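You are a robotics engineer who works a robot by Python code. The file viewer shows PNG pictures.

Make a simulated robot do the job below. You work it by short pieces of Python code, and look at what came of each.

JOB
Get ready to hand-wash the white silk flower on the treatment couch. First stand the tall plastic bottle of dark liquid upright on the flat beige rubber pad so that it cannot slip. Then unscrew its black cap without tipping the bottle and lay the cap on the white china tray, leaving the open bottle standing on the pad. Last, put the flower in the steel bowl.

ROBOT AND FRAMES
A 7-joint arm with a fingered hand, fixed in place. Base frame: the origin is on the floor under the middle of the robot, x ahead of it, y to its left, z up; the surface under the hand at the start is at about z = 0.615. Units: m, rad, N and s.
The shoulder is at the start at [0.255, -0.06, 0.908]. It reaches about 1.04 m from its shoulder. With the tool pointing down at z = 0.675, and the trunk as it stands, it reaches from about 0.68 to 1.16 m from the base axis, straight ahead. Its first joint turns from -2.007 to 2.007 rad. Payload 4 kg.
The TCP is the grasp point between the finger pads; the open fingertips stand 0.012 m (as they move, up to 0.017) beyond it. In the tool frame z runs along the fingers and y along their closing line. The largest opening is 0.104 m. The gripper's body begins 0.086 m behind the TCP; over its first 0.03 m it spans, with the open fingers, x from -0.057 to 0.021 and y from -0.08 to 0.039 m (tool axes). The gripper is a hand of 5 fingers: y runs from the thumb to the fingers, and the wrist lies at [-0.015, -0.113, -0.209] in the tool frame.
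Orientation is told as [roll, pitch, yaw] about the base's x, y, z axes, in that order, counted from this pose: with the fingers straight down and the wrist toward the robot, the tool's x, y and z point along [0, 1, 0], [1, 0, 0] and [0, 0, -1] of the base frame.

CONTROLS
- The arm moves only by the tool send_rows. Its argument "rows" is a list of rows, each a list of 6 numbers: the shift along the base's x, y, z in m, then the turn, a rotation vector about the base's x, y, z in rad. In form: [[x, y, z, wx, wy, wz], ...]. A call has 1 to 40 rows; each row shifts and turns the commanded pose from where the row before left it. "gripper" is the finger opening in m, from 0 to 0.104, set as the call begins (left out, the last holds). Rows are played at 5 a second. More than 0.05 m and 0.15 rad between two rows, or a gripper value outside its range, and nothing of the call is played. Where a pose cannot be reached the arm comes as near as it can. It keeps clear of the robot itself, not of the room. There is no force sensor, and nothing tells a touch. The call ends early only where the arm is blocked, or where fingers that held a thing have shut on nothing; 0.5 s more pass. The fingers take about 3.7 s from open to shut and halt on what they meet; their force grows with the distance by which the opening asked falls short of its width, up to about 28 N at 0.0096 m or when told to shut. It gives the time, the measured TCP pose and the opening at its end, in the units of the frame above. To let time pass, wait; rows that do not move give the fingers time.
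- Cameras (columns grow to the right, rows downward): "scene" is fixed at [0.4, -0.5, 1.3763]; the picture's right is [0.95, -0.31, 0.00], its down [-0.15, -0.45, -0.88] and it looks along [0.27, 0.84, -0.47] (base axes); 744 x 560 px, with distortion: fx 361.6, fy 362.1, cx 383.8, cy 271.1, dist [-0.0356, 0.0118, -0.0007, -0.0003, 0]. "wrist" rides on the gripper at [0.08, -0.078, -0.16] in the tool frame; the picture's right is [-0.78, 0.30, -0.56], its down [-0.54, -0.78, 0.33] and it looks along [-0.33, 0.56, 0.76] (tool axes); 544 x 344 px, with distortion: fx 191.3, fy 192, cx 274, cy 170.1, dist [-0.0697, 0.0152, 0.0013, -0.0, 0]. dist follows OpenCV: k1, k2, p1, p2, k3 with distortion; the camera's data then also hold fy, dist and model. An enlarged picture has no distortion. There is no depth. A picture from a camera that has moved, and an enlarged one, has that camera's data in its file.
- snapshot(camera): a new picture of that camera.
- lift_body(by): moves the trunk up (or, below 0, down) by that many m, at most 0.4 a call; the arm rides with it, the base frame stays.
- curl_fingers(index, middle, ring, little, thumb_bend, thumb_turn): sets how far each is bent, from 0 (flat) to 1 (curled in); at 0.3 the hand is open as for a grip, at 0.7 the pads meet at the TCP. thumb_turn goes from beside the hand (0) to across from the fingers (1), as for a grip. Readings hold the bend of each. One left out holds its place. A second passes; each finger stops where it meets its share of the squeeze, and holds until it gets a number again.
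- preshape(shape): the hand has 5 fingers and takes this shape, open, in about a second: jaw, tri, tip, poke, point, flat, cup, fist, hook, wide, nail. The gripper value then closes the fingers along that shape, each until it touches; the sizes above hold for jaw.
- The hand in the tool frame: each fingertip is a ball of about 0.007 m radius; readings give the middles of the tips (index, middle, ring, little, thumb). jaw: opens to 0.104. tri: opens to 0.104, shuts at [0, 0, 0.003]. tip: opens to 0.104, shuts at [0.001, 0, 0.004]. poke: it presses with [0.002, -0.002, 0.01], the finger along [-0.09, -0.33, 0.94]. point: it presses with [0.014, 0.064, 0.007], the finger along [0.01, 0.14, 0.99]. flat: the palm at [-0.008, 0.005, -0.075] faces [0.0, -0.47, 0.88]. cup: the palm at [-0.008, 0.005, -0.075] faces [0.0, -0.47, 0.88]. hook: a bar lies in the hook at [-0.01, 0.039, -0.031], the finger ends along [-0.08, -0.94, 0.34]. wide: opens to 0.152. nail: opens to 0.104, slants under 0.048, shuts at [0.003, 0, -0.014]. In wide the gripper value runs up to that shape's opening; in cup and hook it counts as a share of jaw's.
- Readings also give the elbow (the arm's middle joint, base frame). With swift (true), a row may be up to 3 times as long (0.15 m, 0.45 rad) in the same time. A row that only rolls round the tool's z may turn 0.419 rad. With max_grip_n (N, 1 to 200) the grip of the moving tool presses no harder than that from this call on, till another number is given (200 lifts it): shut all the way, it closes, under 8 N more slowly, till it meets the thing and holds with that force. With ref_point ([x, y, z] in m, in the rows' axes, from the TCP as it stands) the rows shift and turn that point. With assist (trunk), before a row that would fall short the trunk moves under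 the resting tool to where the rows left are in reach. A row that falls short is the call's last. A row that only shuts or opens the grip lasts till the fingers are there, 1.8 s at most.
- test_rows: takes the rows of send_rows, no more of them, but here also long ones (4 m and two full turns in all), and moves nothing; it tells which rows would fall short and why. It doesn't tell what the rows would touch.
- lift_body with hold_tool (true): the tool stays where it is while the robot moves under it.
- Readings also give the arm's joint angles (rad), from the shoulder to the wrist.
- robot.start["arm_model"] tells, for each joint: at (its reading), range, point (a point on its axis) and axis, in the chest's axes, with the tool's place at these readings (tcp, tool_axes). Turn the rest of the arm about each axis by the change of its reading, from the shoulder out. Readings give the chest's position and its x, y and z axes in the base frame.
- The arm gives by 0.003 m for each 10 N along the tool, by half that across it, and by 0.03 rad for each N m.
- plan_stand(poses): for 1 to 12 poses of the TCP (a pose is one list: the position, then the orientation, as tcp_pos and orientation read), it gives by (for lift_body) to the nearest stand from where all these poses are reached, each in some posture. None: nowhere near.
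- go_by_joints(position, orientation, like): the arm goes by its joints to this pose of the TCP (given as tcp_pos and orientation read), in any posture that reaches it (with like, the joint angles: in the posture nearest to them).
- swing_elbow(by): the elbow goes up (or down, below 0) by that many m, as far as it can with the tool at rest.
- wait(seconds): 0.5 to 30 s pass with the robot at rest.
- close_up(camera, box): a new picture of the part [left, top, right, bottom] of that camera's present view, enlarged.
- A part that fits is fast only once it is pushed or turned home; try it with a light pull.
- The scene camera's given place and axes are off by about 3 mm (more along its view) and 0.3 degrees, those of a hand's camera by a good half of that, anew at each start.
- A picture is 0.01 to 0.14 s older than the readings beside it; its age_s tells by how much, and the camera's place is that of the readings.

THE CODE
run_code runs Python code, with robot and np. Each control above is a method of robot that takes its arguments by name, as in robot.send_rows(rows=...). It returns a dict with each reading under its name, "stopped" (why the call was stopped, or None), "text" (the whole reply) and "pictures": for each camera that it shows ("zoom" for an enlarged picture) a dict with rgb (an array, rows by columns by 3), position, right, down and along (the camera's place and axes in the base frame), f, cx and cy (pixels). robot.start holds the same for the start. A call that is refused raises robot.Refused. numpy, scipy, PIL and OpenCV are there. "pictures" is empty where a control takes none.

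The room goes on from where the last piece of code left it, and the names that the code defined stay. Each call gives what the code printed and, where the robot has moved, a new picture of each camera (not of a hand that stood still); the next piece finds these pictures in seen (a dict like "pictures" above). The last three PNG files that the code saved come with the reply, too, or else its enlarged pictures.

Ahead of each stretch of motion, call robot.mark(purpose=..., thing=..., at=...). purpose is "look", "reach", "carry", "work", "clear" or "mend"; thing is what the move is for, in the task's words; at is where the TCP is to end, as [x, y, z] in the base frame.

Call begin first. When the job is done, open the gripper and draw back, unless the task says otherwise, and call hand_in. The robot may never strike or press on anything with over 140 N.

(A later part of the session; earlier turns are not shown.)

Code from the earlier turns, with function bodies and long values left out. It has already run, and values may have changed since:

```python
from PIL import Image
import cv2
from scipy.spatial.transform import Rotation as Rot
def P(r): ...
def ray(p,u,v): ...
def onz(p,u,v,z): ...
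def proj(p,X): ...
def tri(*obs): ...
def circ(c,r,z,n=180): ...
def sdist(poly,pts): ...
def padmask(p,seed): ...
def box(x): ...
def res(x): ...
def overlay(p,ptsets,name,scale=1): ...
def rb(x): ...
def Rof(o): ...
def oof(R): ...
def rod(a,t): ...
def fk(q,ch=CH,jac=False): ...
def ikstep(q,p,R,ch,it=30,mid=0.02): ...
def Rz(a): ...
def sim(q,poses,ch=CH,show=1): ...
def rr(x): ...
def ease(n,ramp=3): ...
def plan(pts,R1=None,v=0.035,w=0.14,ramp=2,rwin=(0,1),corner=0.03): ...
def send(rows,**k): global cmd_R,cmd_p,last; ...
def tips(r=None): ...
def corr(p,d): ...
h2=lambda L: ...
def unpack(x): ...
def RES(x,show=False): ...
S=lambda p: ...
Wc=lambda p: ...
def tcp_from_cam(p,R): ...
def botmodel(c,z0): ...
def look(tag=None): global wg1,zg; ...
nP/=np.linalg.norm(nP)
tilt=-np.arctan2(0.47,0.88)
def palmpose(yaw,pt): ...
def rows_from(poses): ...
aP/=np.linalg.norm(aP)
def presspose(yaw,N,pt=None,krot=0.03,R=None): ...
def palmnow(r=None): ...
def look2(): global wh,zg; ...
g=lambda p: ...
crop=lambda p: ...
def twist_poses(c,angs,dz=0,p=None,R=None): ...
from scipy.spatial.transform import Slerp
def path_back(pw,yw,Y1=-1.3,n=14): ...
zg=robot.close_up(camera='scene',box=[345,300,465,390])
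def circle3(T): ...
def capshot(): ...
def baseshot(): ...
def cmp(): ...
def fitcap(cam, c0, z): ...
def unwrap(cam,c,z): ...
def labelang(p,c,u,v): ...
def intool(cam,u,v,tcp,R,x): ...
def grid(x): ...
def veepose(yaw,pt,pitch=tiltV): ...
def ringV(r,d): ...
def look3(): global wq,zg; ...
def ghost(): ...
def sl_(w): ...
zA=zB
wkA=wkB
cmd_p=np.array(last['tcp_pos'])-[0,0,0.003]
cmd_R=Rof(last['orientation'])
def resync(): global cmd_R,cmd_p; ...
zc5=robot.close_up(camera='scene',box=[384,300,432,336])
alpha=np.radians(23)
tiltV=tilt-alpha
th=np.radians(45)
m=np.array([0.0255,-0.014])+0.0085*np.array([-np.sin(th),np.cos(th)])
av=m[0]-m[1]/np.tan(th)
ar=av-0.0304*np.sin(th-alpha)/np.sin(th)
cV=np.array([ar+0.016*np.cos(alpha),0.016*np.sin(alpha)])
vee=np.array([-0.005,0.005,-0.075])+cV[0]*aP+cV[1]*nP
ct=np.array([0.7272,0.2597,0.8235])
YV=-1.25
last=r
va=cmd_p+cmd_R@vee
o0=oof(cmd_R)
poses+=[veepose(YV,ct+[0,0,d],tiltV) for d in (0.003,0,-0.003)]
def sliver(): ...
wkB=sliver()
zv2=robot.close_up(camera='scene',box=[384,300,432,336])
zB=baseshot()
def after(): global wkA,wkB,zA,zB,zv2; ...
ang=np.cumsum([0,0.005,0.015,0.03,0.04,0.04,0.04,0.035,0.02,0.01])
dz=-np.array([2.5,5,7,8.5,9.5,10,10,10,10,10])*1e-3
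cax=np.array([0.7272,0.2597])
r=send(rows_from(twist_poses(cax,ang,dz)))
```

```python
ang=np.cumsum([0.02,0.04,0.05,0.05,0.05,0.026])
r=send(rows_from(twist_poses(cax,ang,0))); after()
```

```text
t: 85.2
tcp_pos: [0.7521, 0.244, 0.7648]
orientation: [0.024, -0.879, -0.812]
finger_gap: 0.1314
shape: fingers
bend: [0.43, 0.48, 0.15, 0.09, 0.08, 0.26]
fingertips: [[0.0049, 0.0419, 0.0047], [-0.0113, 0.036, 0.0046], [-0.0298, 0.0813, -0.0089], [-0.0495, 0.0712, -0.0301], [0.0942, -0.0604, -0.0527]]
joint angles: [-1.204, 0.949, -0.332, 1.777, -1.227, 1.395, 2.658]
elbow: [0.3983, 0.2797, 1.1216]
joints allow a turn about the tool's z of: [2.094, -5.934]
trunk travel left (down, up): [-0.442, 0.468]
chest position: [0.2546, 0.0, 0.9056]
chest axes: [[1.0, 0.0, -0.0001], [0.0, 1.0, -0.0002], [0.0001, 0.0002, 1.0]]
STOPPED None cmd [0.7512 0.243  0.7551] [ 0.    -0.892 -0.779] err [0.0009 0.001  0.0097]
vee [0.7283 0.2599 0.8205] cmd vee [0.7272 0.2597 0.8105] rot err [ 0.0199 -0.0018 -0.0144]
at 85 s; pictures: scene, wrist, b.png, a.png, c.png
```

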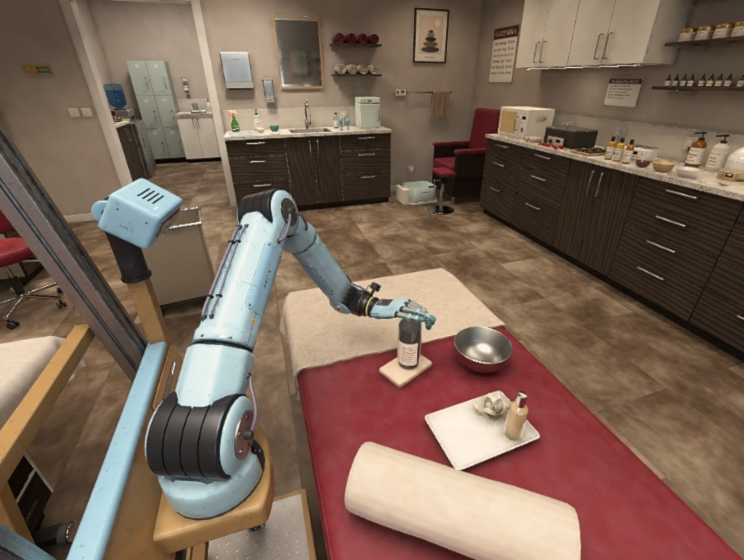

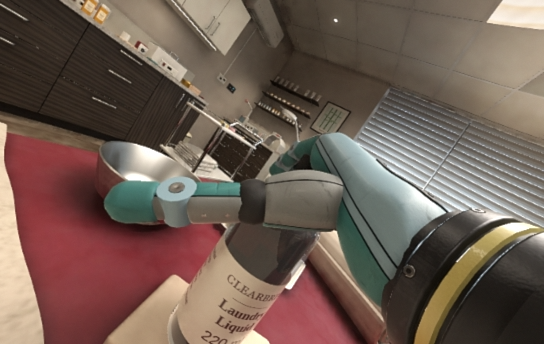

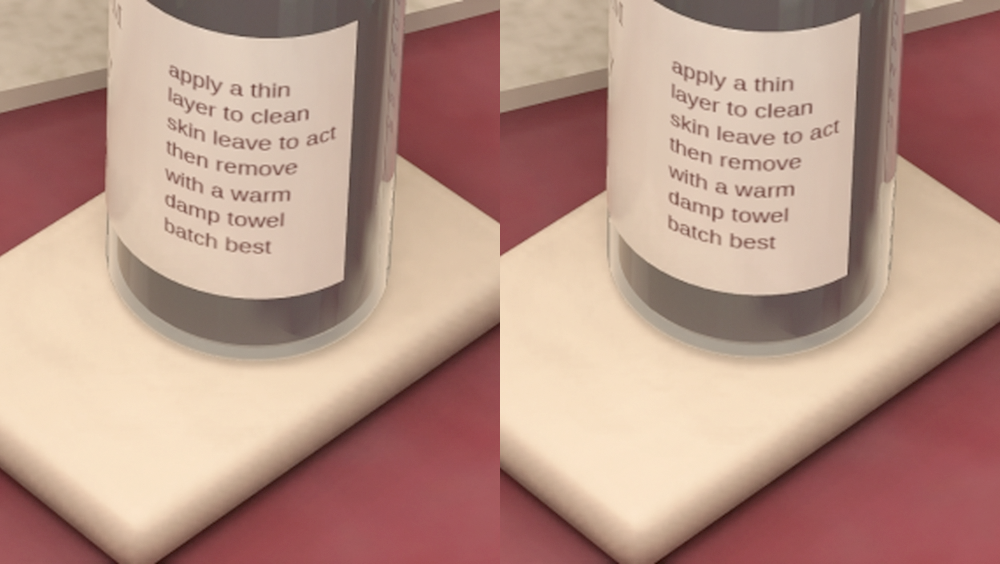

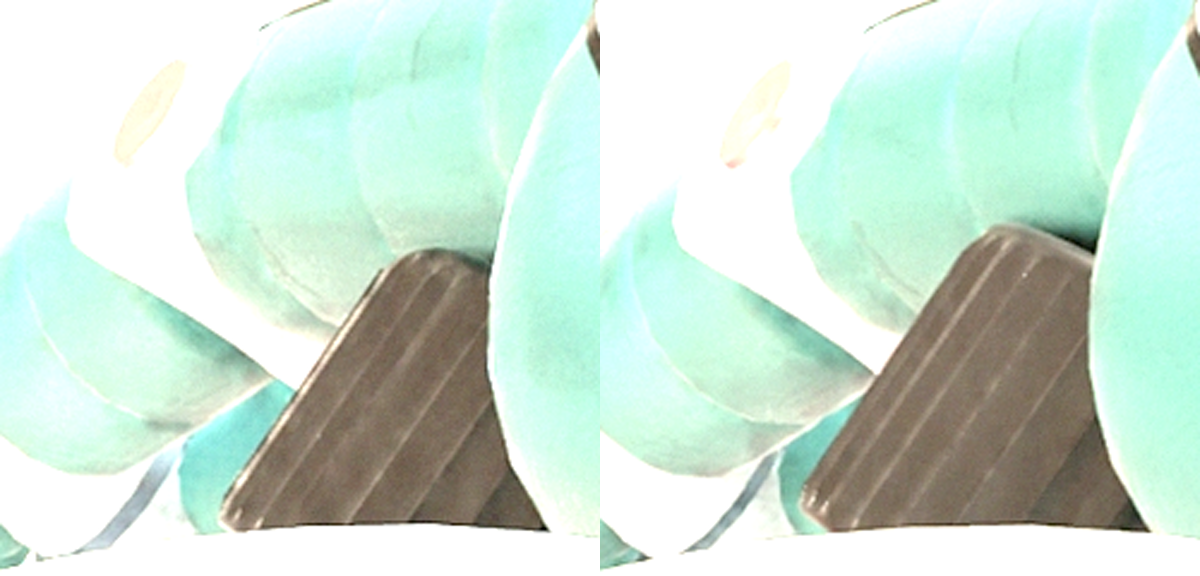

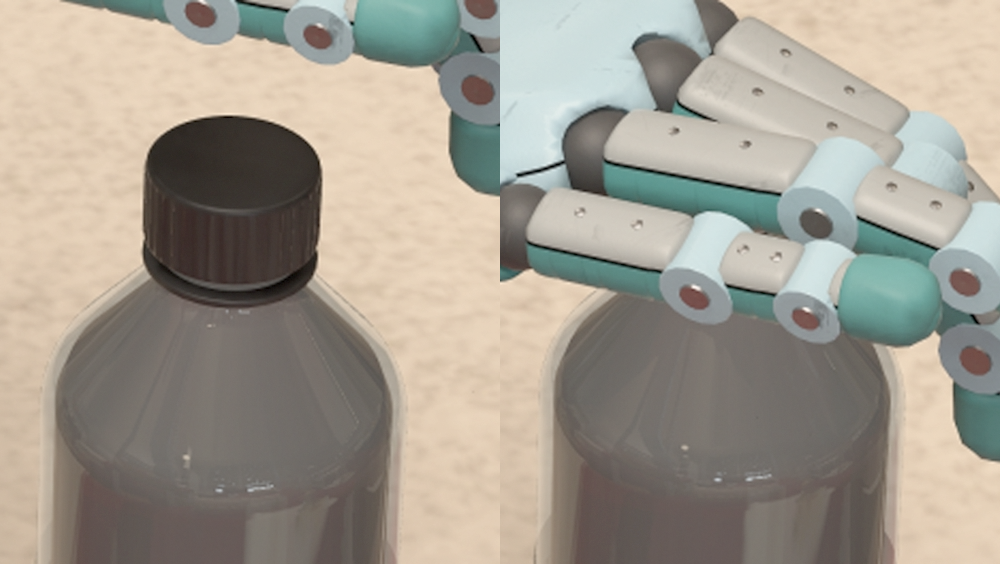

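```python
def reseat(dp,sh,n=4):
    yaw=oof(cmd_R)[2]; f_=np.array([np.cos(yaw),np.sin(yaw),0]); l_=np.array([-np.sin(yaw),np.cos(yaw),0])
    piv=cmd_p+cmd_R@vee; poses=[]
    for t in ease(n,1):
        Rr=Rot.from_rotvec(dp*t*l_).as_matrix(); poses.append((piv+Rr@(cmd_p-piv)+t*np.array(sh),Rr@cmd_R))
    return poses
rows=rows_from(reseat(-0.11,[0,-0.003,-0.007])); print(robot.test_rows(rows=rows.tolist())['text'])
r=send(rows); after()
```

```text
every row is in reach
fingertips at the last pose, as now bent (base frame): [[0.778, 0.223, 0.783], [0.764, 0.213, 0.778], [0.76, 0.191, 0.823], [0.73, 0.193, 0.826], [0.767, 0.358, 0.727]]
t: 86.2
tcp_pos: [0.7555, 0.2369, 0.7659]
orientation: [0.029, -0.98, -0.811]
finger_gap: 0.1329
shape: fingers
bend: [0.42, 0.48, 0.15, 0.09, 0.08, 0.26]
fingertips: [[0.0047, 0.0438, 0.0033], [-0.0113, 0.036, 0.0046], [-0.0298, 0.0813, -0.0089], [-0.0495, 0.0712, -0.0301], [0.0942, -0.0604, -0.0527]]
joint angles: [-1.223, 1.0, -0.365, 1.773, -1.255, 1.442, 2.695]
elbow: [0.3966, 0.2883, 1.1015]
joints allow a turn about the tool's z of: [2.094, -2.094]
trunk travel left (down, up): [-0.442, 0.468]
chest position: [0.2543, 0.0, 0.9058]
chest axes: [[1.0, 0.0, 0.0002], [0.0, 1.0, -0.0001], [-0.0002, 0.0001, 1.0]]
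STOPPED None cmd [0.7554 0.2359 0.7516] [-0.    -1.002 -0.779] err [0.0001 0.001  0.0143]
vee [0.7277 0.2565 0.8185] cmd vee [0.7272 0.2567 0.8035] rot err [ 0.0268  0.004  -0.0077]
at 86 s; pictures: scene, wrist, b.png, a.png, c.png
```

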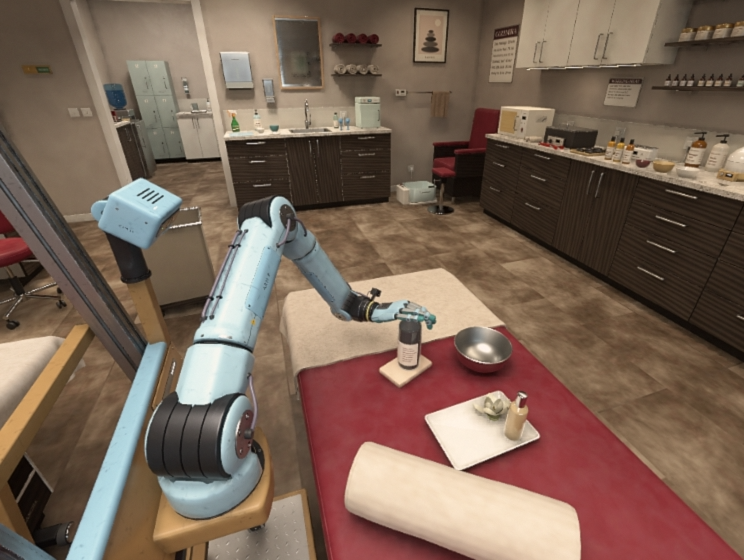

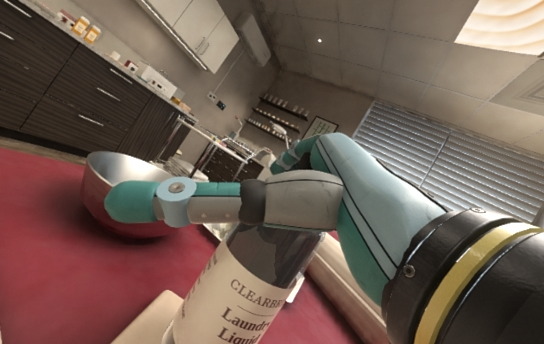

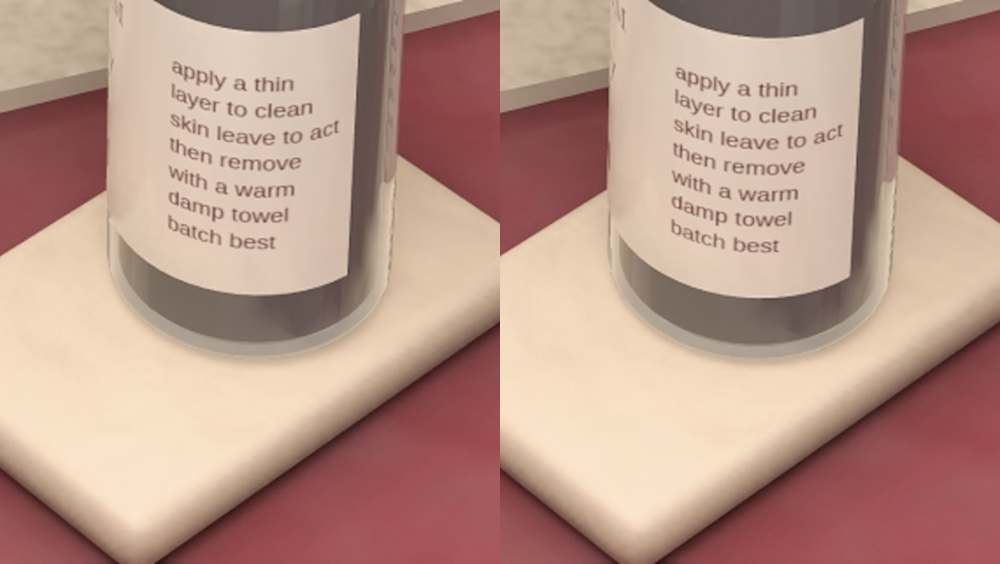

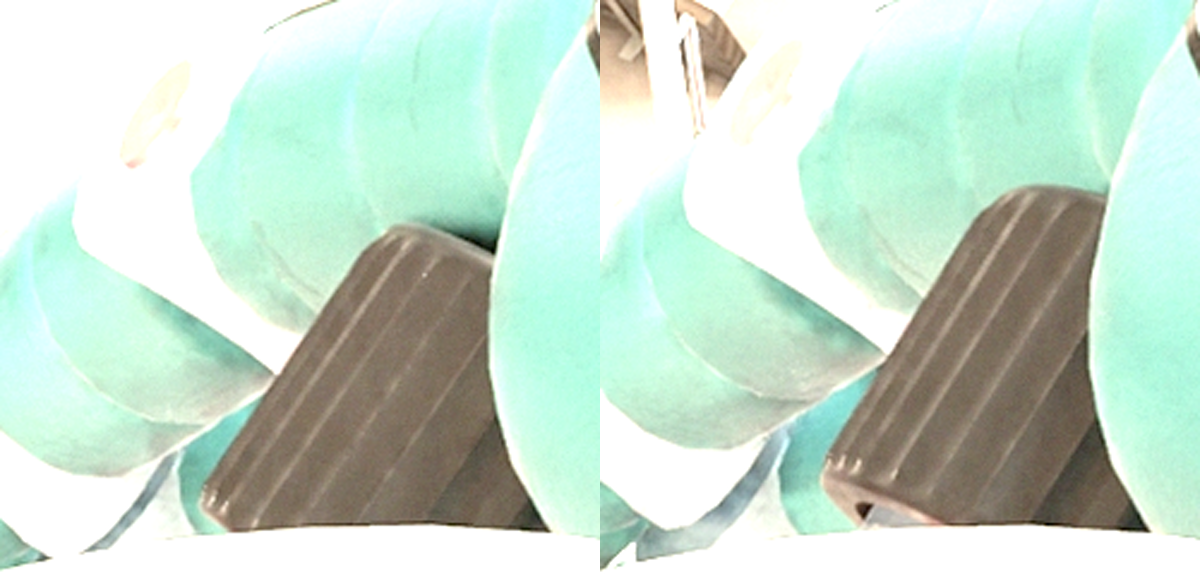

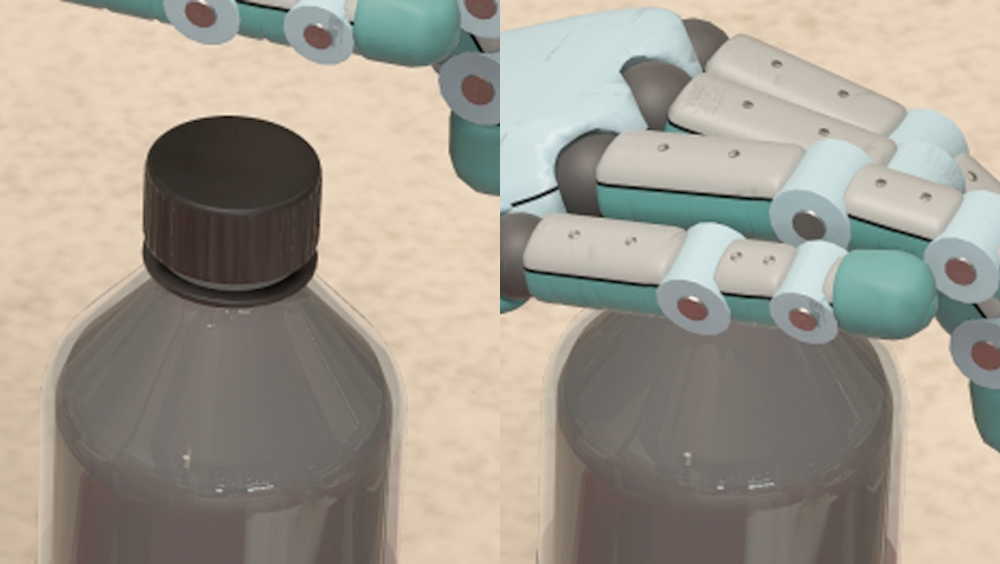

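```python
cax=np.array([0.7276,0.2598])
r=send(rows_from(twist_poses(cax,ang,0))); after()
```

```text
t: 87.8
tcp_pos: [0.7602, 0.2442, 0.7654]
orientation: [0.041, -0.981, -0.595]
finger_gap: 0.1342
shape: fingers
bend: [0.41, 0.48, 0.15, 0.09, 0.08, 0.26]
fingertips: [[0.0044, 0.0456, 0.0031], [-0.0113, 0.036, 0.0046], [-0.0298, 0.0813, -0.0089], [-0.0495, 0.0712, -0.0301], [0.0942, -0.0604, -0.0527]]
joint angles: [-1.253, 0.96, -0.382, 1.923, -1.478, 1.333, 2.855]
elbow: [0.383, 0.2859, 1.1189]
joints allow a turn about the tool's z of: [2.443, -5.585]
trunk travel left (down, up): [-0.442, 0.468]
chest position: [0.2542, -0.0001, 0.9061]
chest axes: [[1.0, 0.0, 0.0003], [0.0, 1.0, 0.0], [-0.0003, 0.0, 1.0]]
STOPPED None cmd [0.7602 0.2431 0.7516] [ 0.    -1.002 -0.543] err [-0.      0.0011  0.0138]
vee [0.7285 0.2568 0.8179] cmd vee [0.7279 0.2567 0.8035] rot err [ 0.0302  0.0056 -0.0177]
at 88 s; pictures: scene, wrist, b.png, a.png, c.png
```

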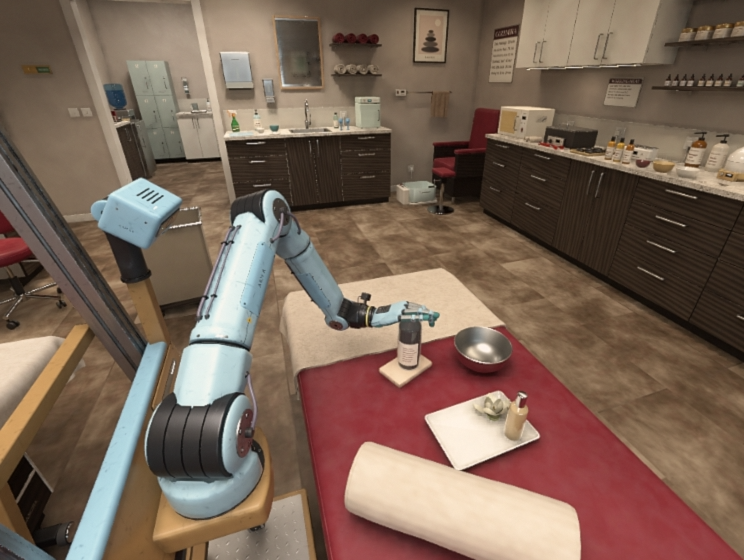

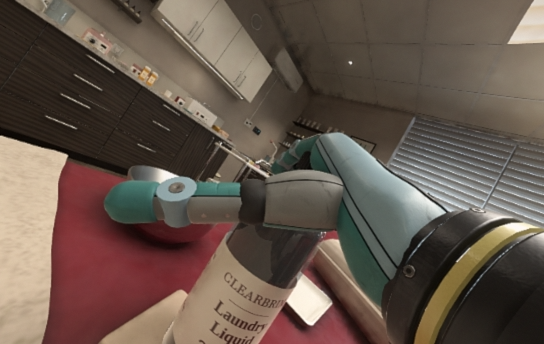

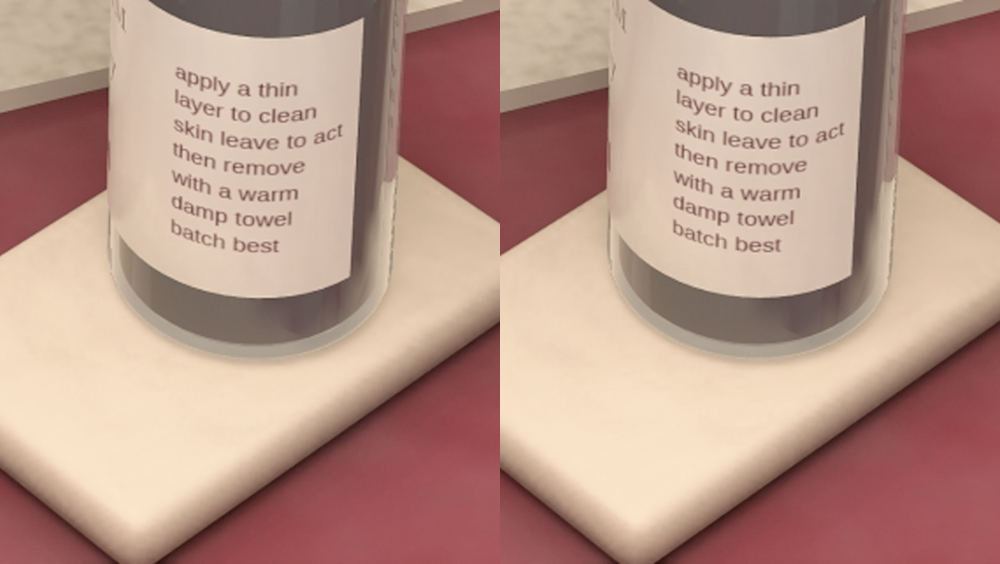

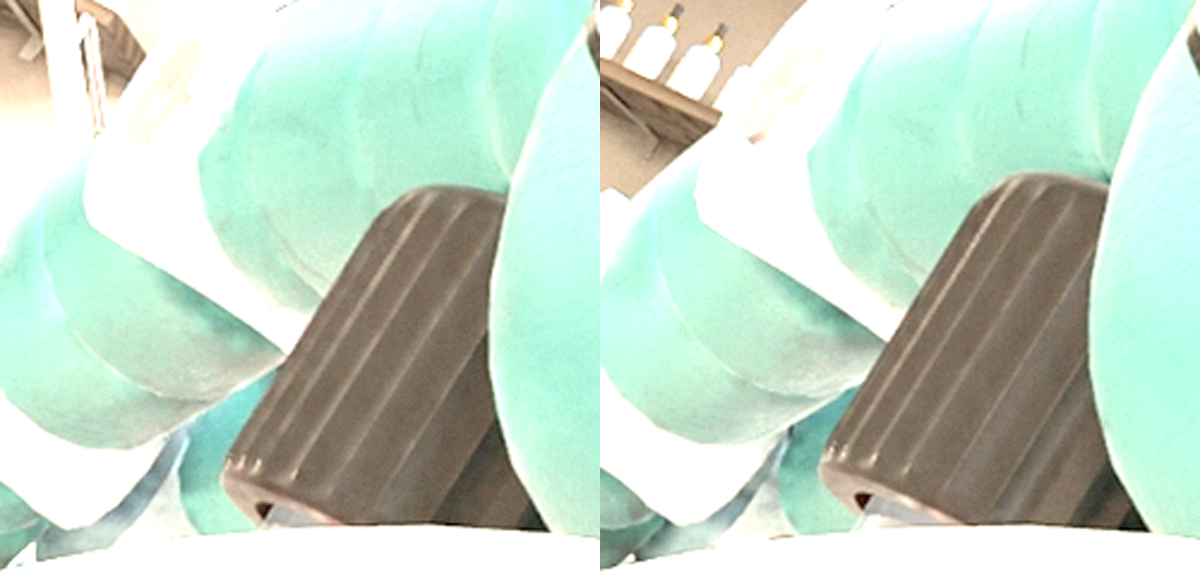

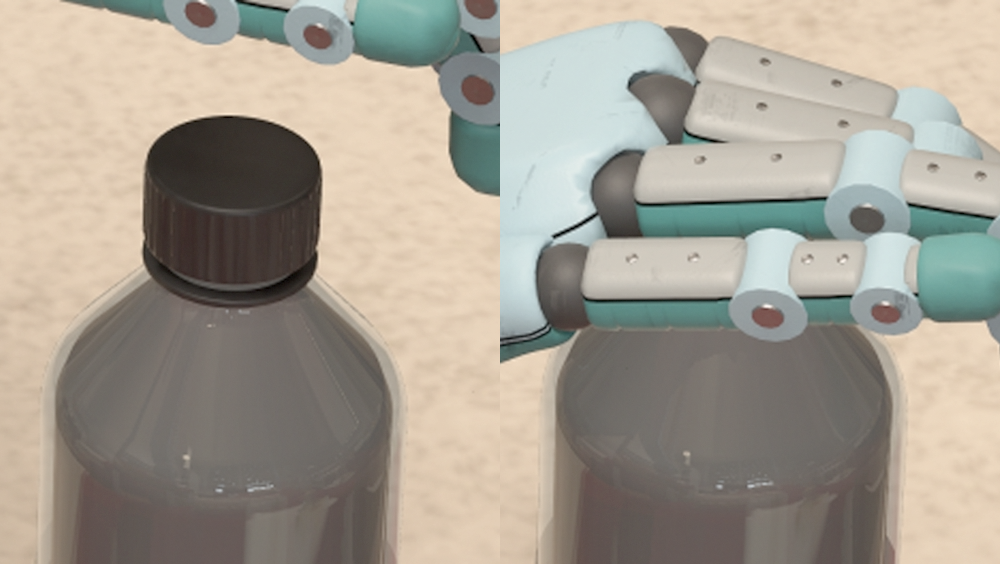

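```python
r=send(rows_from(twist_poses(cax,np.cumsum([0,0.01,0.025,0.025,0.015]),[-0.002,-0.004,-0.004,-0.004,-0.004]))); after()
```

```text
t: 89.2
tcp_pos: [0.7627, 0.2472, 0.7647]
orientation: [0.037, -0.979, -0.511]
finger_gap: 0.1349
shape: fingers
bend: [0.4, 0.48, 0.15, 0.09, 0.08, 0.26]
fingertips: [[0.0039, 0.0463, 0.0024], [-0.0113, 0.036, 0.0046], [-0.0298, 0.0813, -0.0089], [-0.0495, 0.0712, -0.0301], [0.0942, -0.0604, -0.0527]]
joint angles: [-1.265, 0.951, -0.396, 1.976, -1.566, 1.299, 2.92]
elbow: [0.3818, 0.2809, 1.1194]
joints allow a turn about the tool's z of: [0.175, -5.411]
trunk travel left (down, up): [-0.442, 0.468]
chest position: [0.2546, 0.0012, 0.9067]
chest axes: [[1.0, 0.0, 0.0005], [0.0, 1.0, 0.0001], [-0.0005, -0.0001, 1.0]]
STOPPED None cmd [0.7614 0.2455 0.7476] [ 0.    -1.002 -0.468] err [0.0013 0.0017 0.0171]
vee [0.7302 0.2573 0.8173] cmd vee [0.7282 0.2567 0.7995] rot err [ 0.0287  0.0107 -0.0121]
at 89 s; pictures: scene, wrist, b.png, a.png, c.png
```

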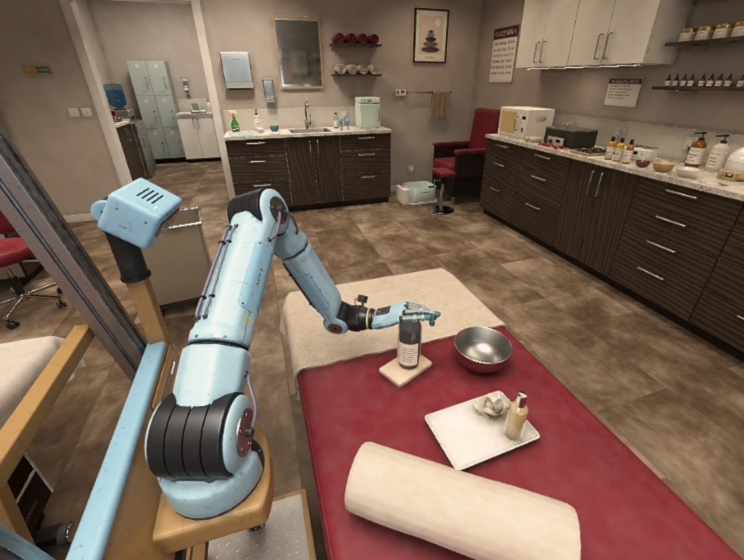

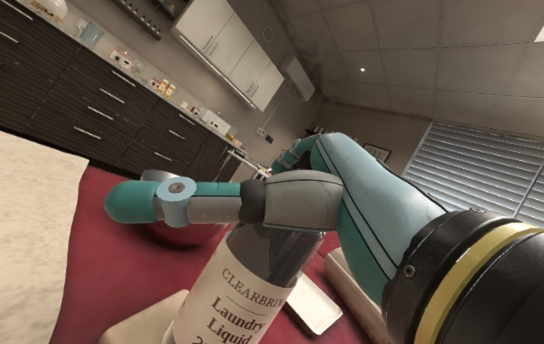

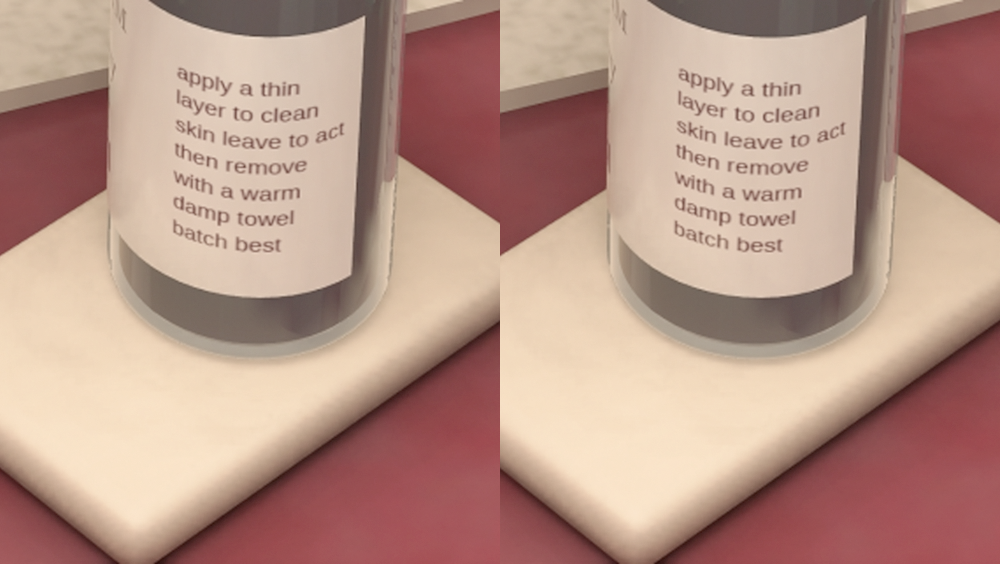

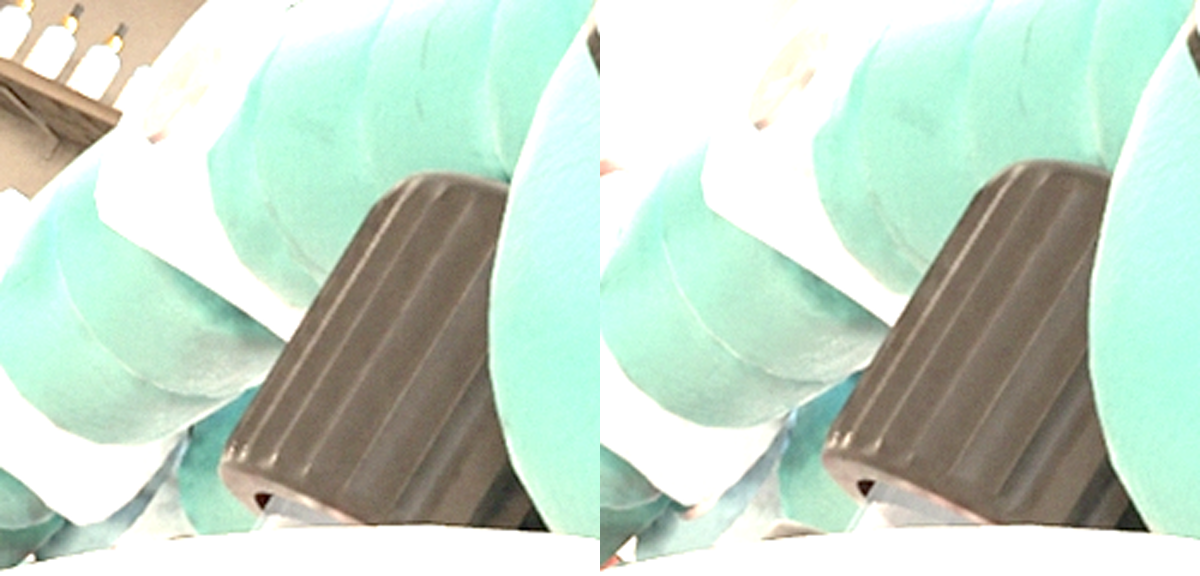

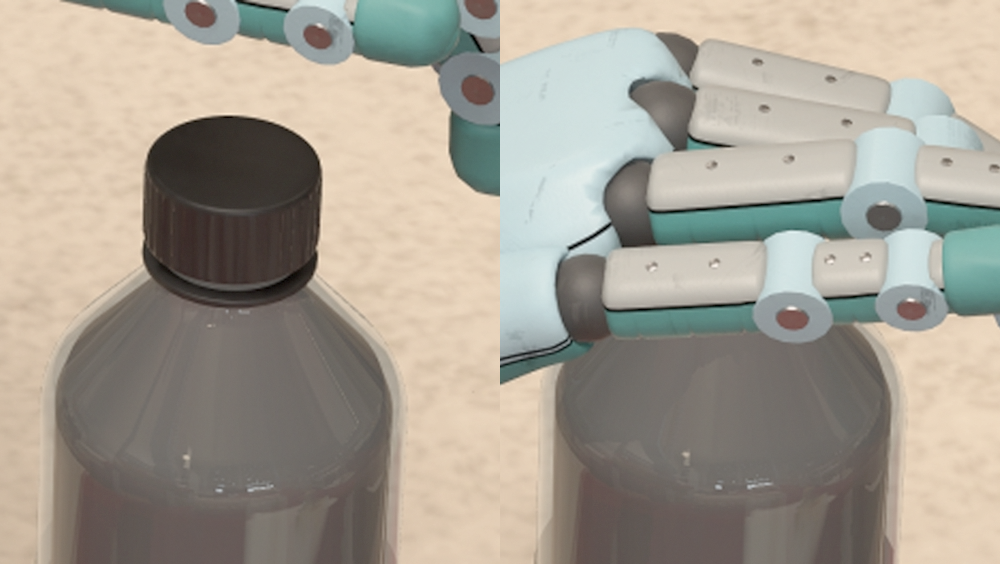

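```python
ang=np.cumsum([0.02,0.04,0.05,0.055,0.055,0.055,0.055,0.055,0.055,0.05,0.04,0.02])
rows=rows_from(twist_poses(cax,ang,np.linspace(0,0.003,len(ang)))); t=robot.test_rows(rows=rows.tolist())['text']; print(t)
assert t.startswith('every')
r=send(rows); after()
```

```text
every row is in reach
fingertips at the last pose, as now bent (base frame): [[0.791, 0.273, 0.786], [0.788, 0.257, 0.778], [0.802, 0.239, 0.823], [0.781, 0.218, 0.825], [0.68, 0.353, 0.727]]
t: 92.1
tcp_pos: [0.7629, 0.2663, 0.7653]
orientation: [0.034, -0.986, 0.049]
finger_gap: 0.1346
shape: fingers
bend: [0.4, 0.48, 0.15, 0.09, 0.07, 0.26]
fingertips: [[0.0052, 0.0463, 0.0033], [-0.0113, 0.036, 0.0046], [-0.0298, 0.0813, -0.0089], [-0.0495, 0.0712, -0.0301], [0.0942, -0.0604, -0.0527]]
joint angles: [-0.604, 0.86, 0.243, 2.255, -2.477, 1.714, 2.991]
elbow: [0.5341, 0.1432, 1.1558]
joints allow a turn about the tool's z of: [0.349, -0.524]
trunk travel left (down, up): [-0.442, 0.468]
chest position: [0.2548, 0.001, 0.9072]
chest axes: [[1.0, 0.0001, 0.0001], [-0.0001, 1.0, 0.0002], [-0.0001, -0.0002, 1.0]]
STOPPED None cmd [0.7638 0.2653 0.7506] [-0.    -1.002  0.082] err [-0.0009  0.001   0.0147]
vee [0.7296 0.2577 0.8177] cmd vee [0.7297 0.2575 0.8025] rot err [ 0.0175  0.0171 -0.0045]
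at 92 s; pictures: scene, wrist, b.png, a.png, c.png
```

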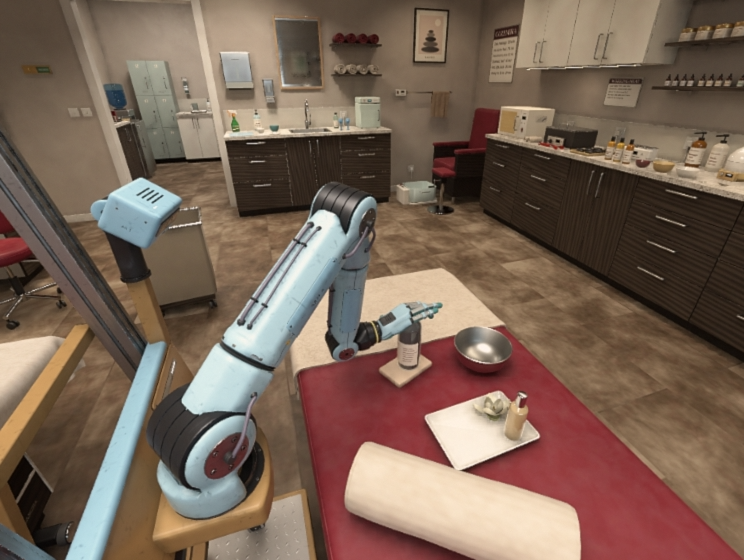

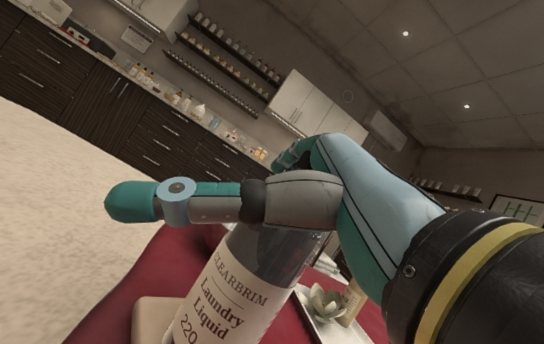

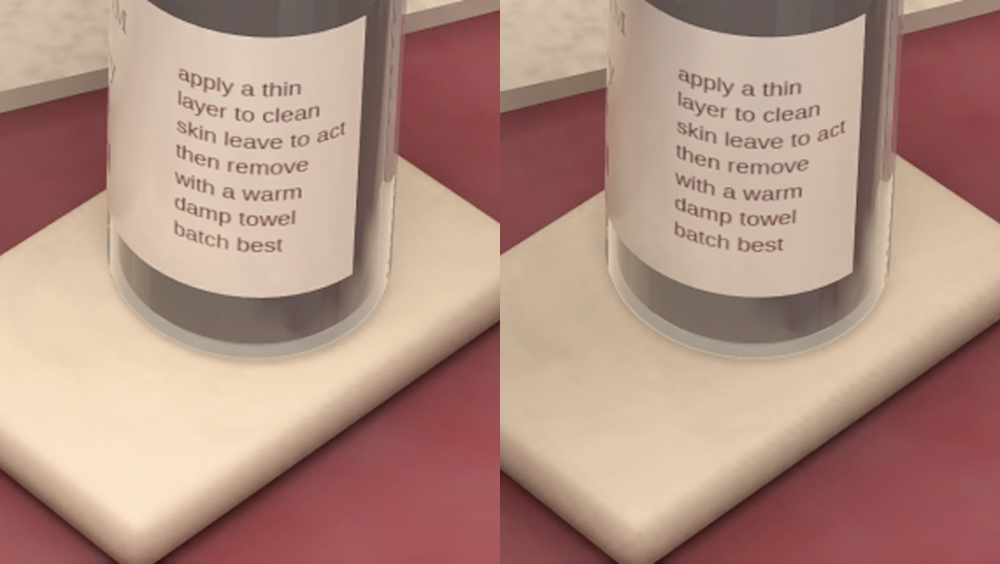

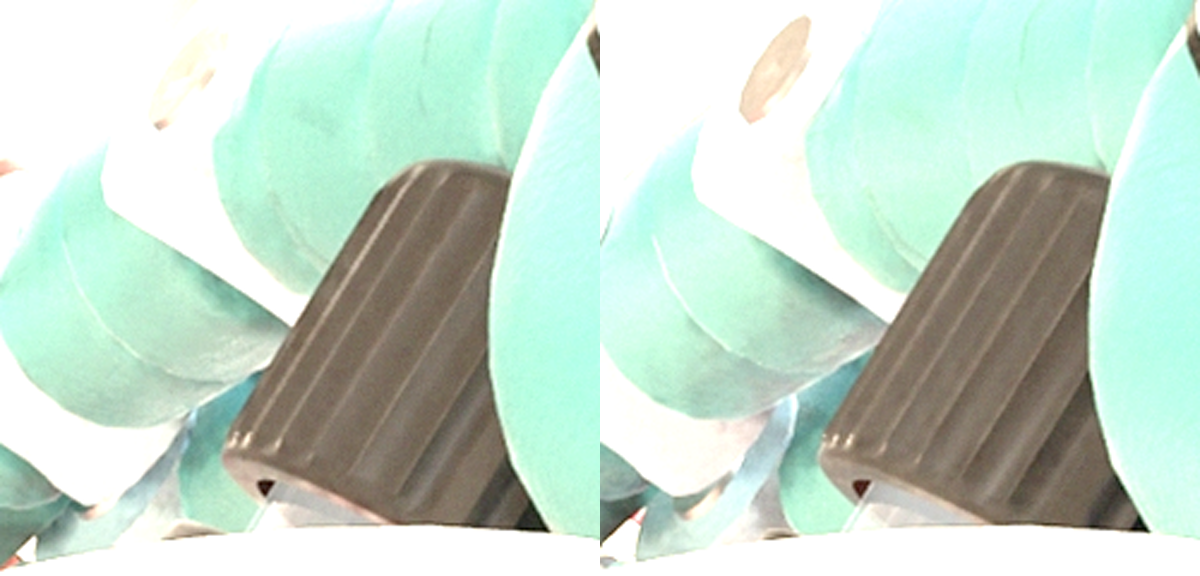

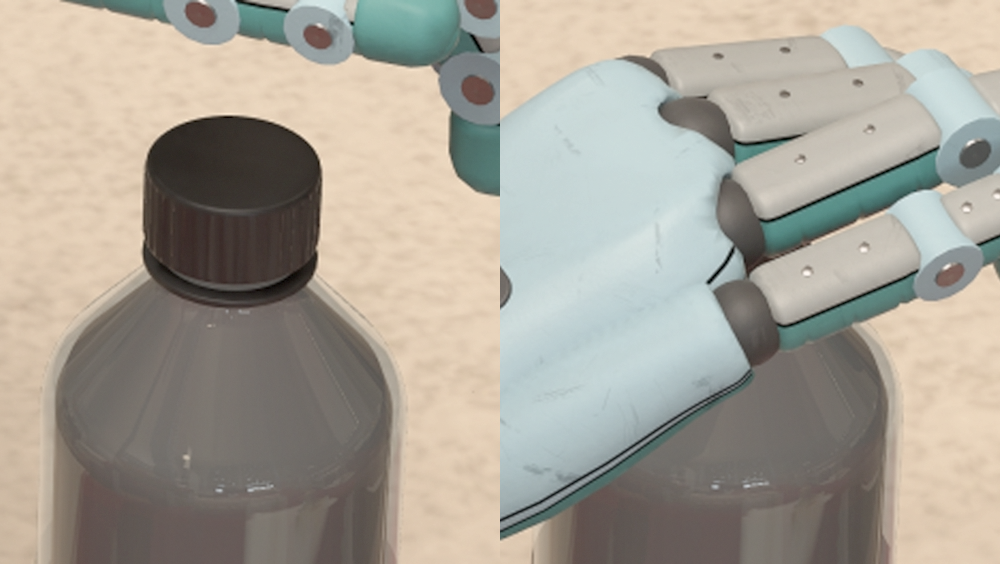

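```python
def path_up(Y1,pw,yw,n=18):
    om=np.array(last['orientation']); Ra=Rof(om); va=np.array([0.7293,0.2572,0.8245]); p1=va-Ra@vee
    sl=Slerp([0,1],Rot.from_matrix([cmd_R,Ra]))
    poses=[(cmd_p+(p1-cmd_p)*t,sl(t).as_matrix()) for t in (0.2,0.45,0.72,1)]+[(p1+[0,0,0.009],Ra),(p1+[0,0,0.022],Ra)]
    va=va+[0,0,0.022]; Rh=Rof([0,0,Y1]); vb=np.array([cax[0],cax[1],0.857])+Rh@vee
    for t in ease(n,2):
        a=np.clip((t-pw[0])/(pw[1]-pw[0]),0,1); b=np.clip((t-yw[0])/(yw[1]-yw[0]),0,1)
        R=Rof([om[0]*(1-a),om[1]*(1-a),om[2]+(Y1-om[2])*b]); pt=va+(vb-va)*np.array([t,t,max(1-(1-a)**2,1-(1-t)**3)]); poses.append((pt-R@vee,R))
    # clearance of fingertips from the bottle
    FT=np.array([[0.005,0.031,0.005],[-0.011,0.036,0.005],[-0.03,0.081,-0.009],[0.094,-0.06,-0.053]]); m=1
    for p,R in poses[5:]:
        X=FT@R.T+p; rr=np.linalg.norm(X[:,:2]-cax,axis=1)
        prof=np.array([[np.interp(d,[0,0.02,0.046,0.2],[0.016,0.016,0.0345,0.0345]),0.8245-d] for d in np.arange(0,0.1,0.002)])
        m=min(m,min(np.hypot(np.maximum(0,r_-prof[:,0]),z_-prof[:,1]).min() for r_,z_ in zip(rr,X[:,2]))-0.008)
    return rows_from(poses),m
for Y1,pw,yw in [(-1.7,(0,1),(0,1)),(-1.7,(0,0.7),(0,1)),(-1.7,(0.3,1),(0,1))]:
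    rows,m=path_up(Y1,pw,yw)
    print(pw,yw,len(rows),m,np.linalg.norm(rows[:,3:],axis=1).max(),robot.test_rows(rows=rows.tolist()+[[0,0,-0.036,0,0,0]]+[[0,0,0,0,0,0.42]]*15)['text'].split('\n')[0])
```

```text
(0, 1) (0, 1) 24 0.02351871853424744 0.1269239944048699 would fall short: row 40 (row 40: joint 6, 7 at its end (1 is at the shoulder); short by 0.001 m and 0.227 rad; another posture of the arm reaches the last pose; with assist the robot looks for a place from which the rows are in reach)
(0, 0.7) (0, 1) 24 0.020045102045548147 0.14213195819597135 would fall short: row 40 (row 40: joint 6, 7 at its end (1 is at the shoulder); short by 0.001 m and 0.227 rad; another posture of the arm reaches the last pose; with assist the robot looks for a place from which the rows are in reach)
(0.3, 1) (0, 1) 24 0.02351871853424744 0.14223553774360775 would fall short: row 40 (row 40: joint 6, 7 at its end (1 is at the shoulder); short by 0.001 m and 0.227 rad; another posture of the arm reaches the last pose; with assist the robot looks for a place from which the rows are in reach)
at 92 s; pictures: scene, wrist
```

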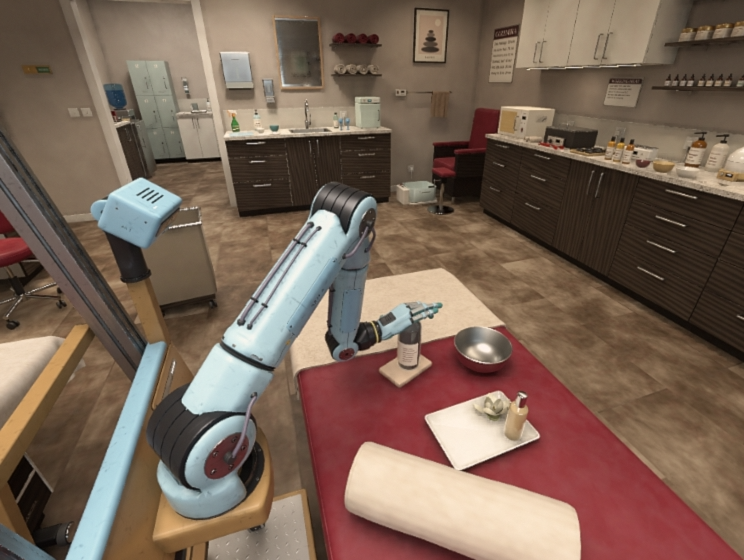

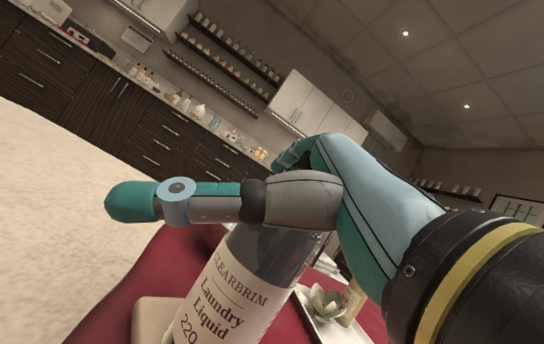

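```python
rows,m=path_up(-1.7,(0,1),(0,1))
robot.mark(purpose='reach',thing='black cap',at=[cax[0],cax[1],0.821])
r=send(rows)
assert not r['stopped']
r=robot.preshape(shape='tri'); last=r; print(r['text'])
zc6=robot.close_up(camera='scene',box=[384,300,432,336])
wc6=robot.close_up(camera='wrist',box=[212,188,282,234])
Image.fromarray(cv2.resize(np.hstack([g(zc5)[100:340,290:540],g(zc6)[100:340,290:540]]),None,fx=2.4,fy=2.4,interpolation=cv2.INTER_CUBIC)).save('a.png')
c=fitcap(Wc(wc6),cax,0.824); print(c,tcp_from_cam(wc6,cmd_R))
overlay(wc6,[proj(Wc(wc6),circ(c,c[2],0.8232,60))],'b.png',2)
wf5=robot.close_up(camera='wrist',box=[125,45,245,140]); overlay(wf5,[],'c.png',2)
```

```text
t: 97.3
tcp_pos: [0.7277, 0.2605, 0.8553]
orientation: [0.002, -0.008, -1.694]
finger_gap: 0.1243
shape: fingers
bend: [0.51, 0.48, 0.15, 0.09, 0.07, 0.26]
fingertips: [[0.0057, 0.0308, 0.0049], [-0.0113, 0.036, 0.0046], [-0.0298, 0.0813, -0.0089], [-0.0495, 0.0712, -0.0301], [0.0942, -0.0604, -0.0527]]
joint angles: [-0.456, 0.712, 0.471, 1.414, -0.618, 1.691, 2.731]
elbow: [0.519, 0.0885, 1.2049]
joints allow a turn about the tool's z of: [1.222, -5.934]
trunk travel left (down, up): [-0.442, 0.468]
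chest position: [0.2557, 0.0002, 0.9053]
chest axes: [[1.0, 0.0, -0.0011], [0.0, 1.0, -0.0004], [0.0011, 0.0004, 1.0]]
STOPPED None cmd [0.7276 0.2598 0.857 ] [-0.  -0.  -1.7] err [ 0.0001  0.0007 -0.0017]
t: 98.2
tcp_pos: [0.7278, 0.2602, 0.8552]
orientation: [0.0, -0.008, -1.694]
finger_gap: 0.0991
shape: tri
bend: [0.32, 0.3, 0.94, 0.95, 0.16, 0.97]
fingertips: [[0.0084, 0.0548, 0.0035], [-0.0096, 0.0587, 0.0038], [-0.0249, -0.0081, -0.0545], [-0.0363, -0.0087, -0.0605], [0.0011, -0.0602, 0.0009]]
joint angles: [-0.456, 0.712, 0.471, 1.414, -0.618, 1.691, 2.731]
elbow: [0.5213, 0.0915, 1.2039]
trunk travel left (down, up): [-0.442, 0.468]
chest position: [0.2557, 0.0002, 0.9053]
chest axes: [[1.0, 0.0, -0.0011], [0.0, 1.0, -0.0004], [0.0011, 0.0004, 1.0]]
[0.7285 0.262  0.0158] [0.7284 0.263  0.8548]
at 98 s; pictures: scene, wrist, a.png, b.png, c.png
```

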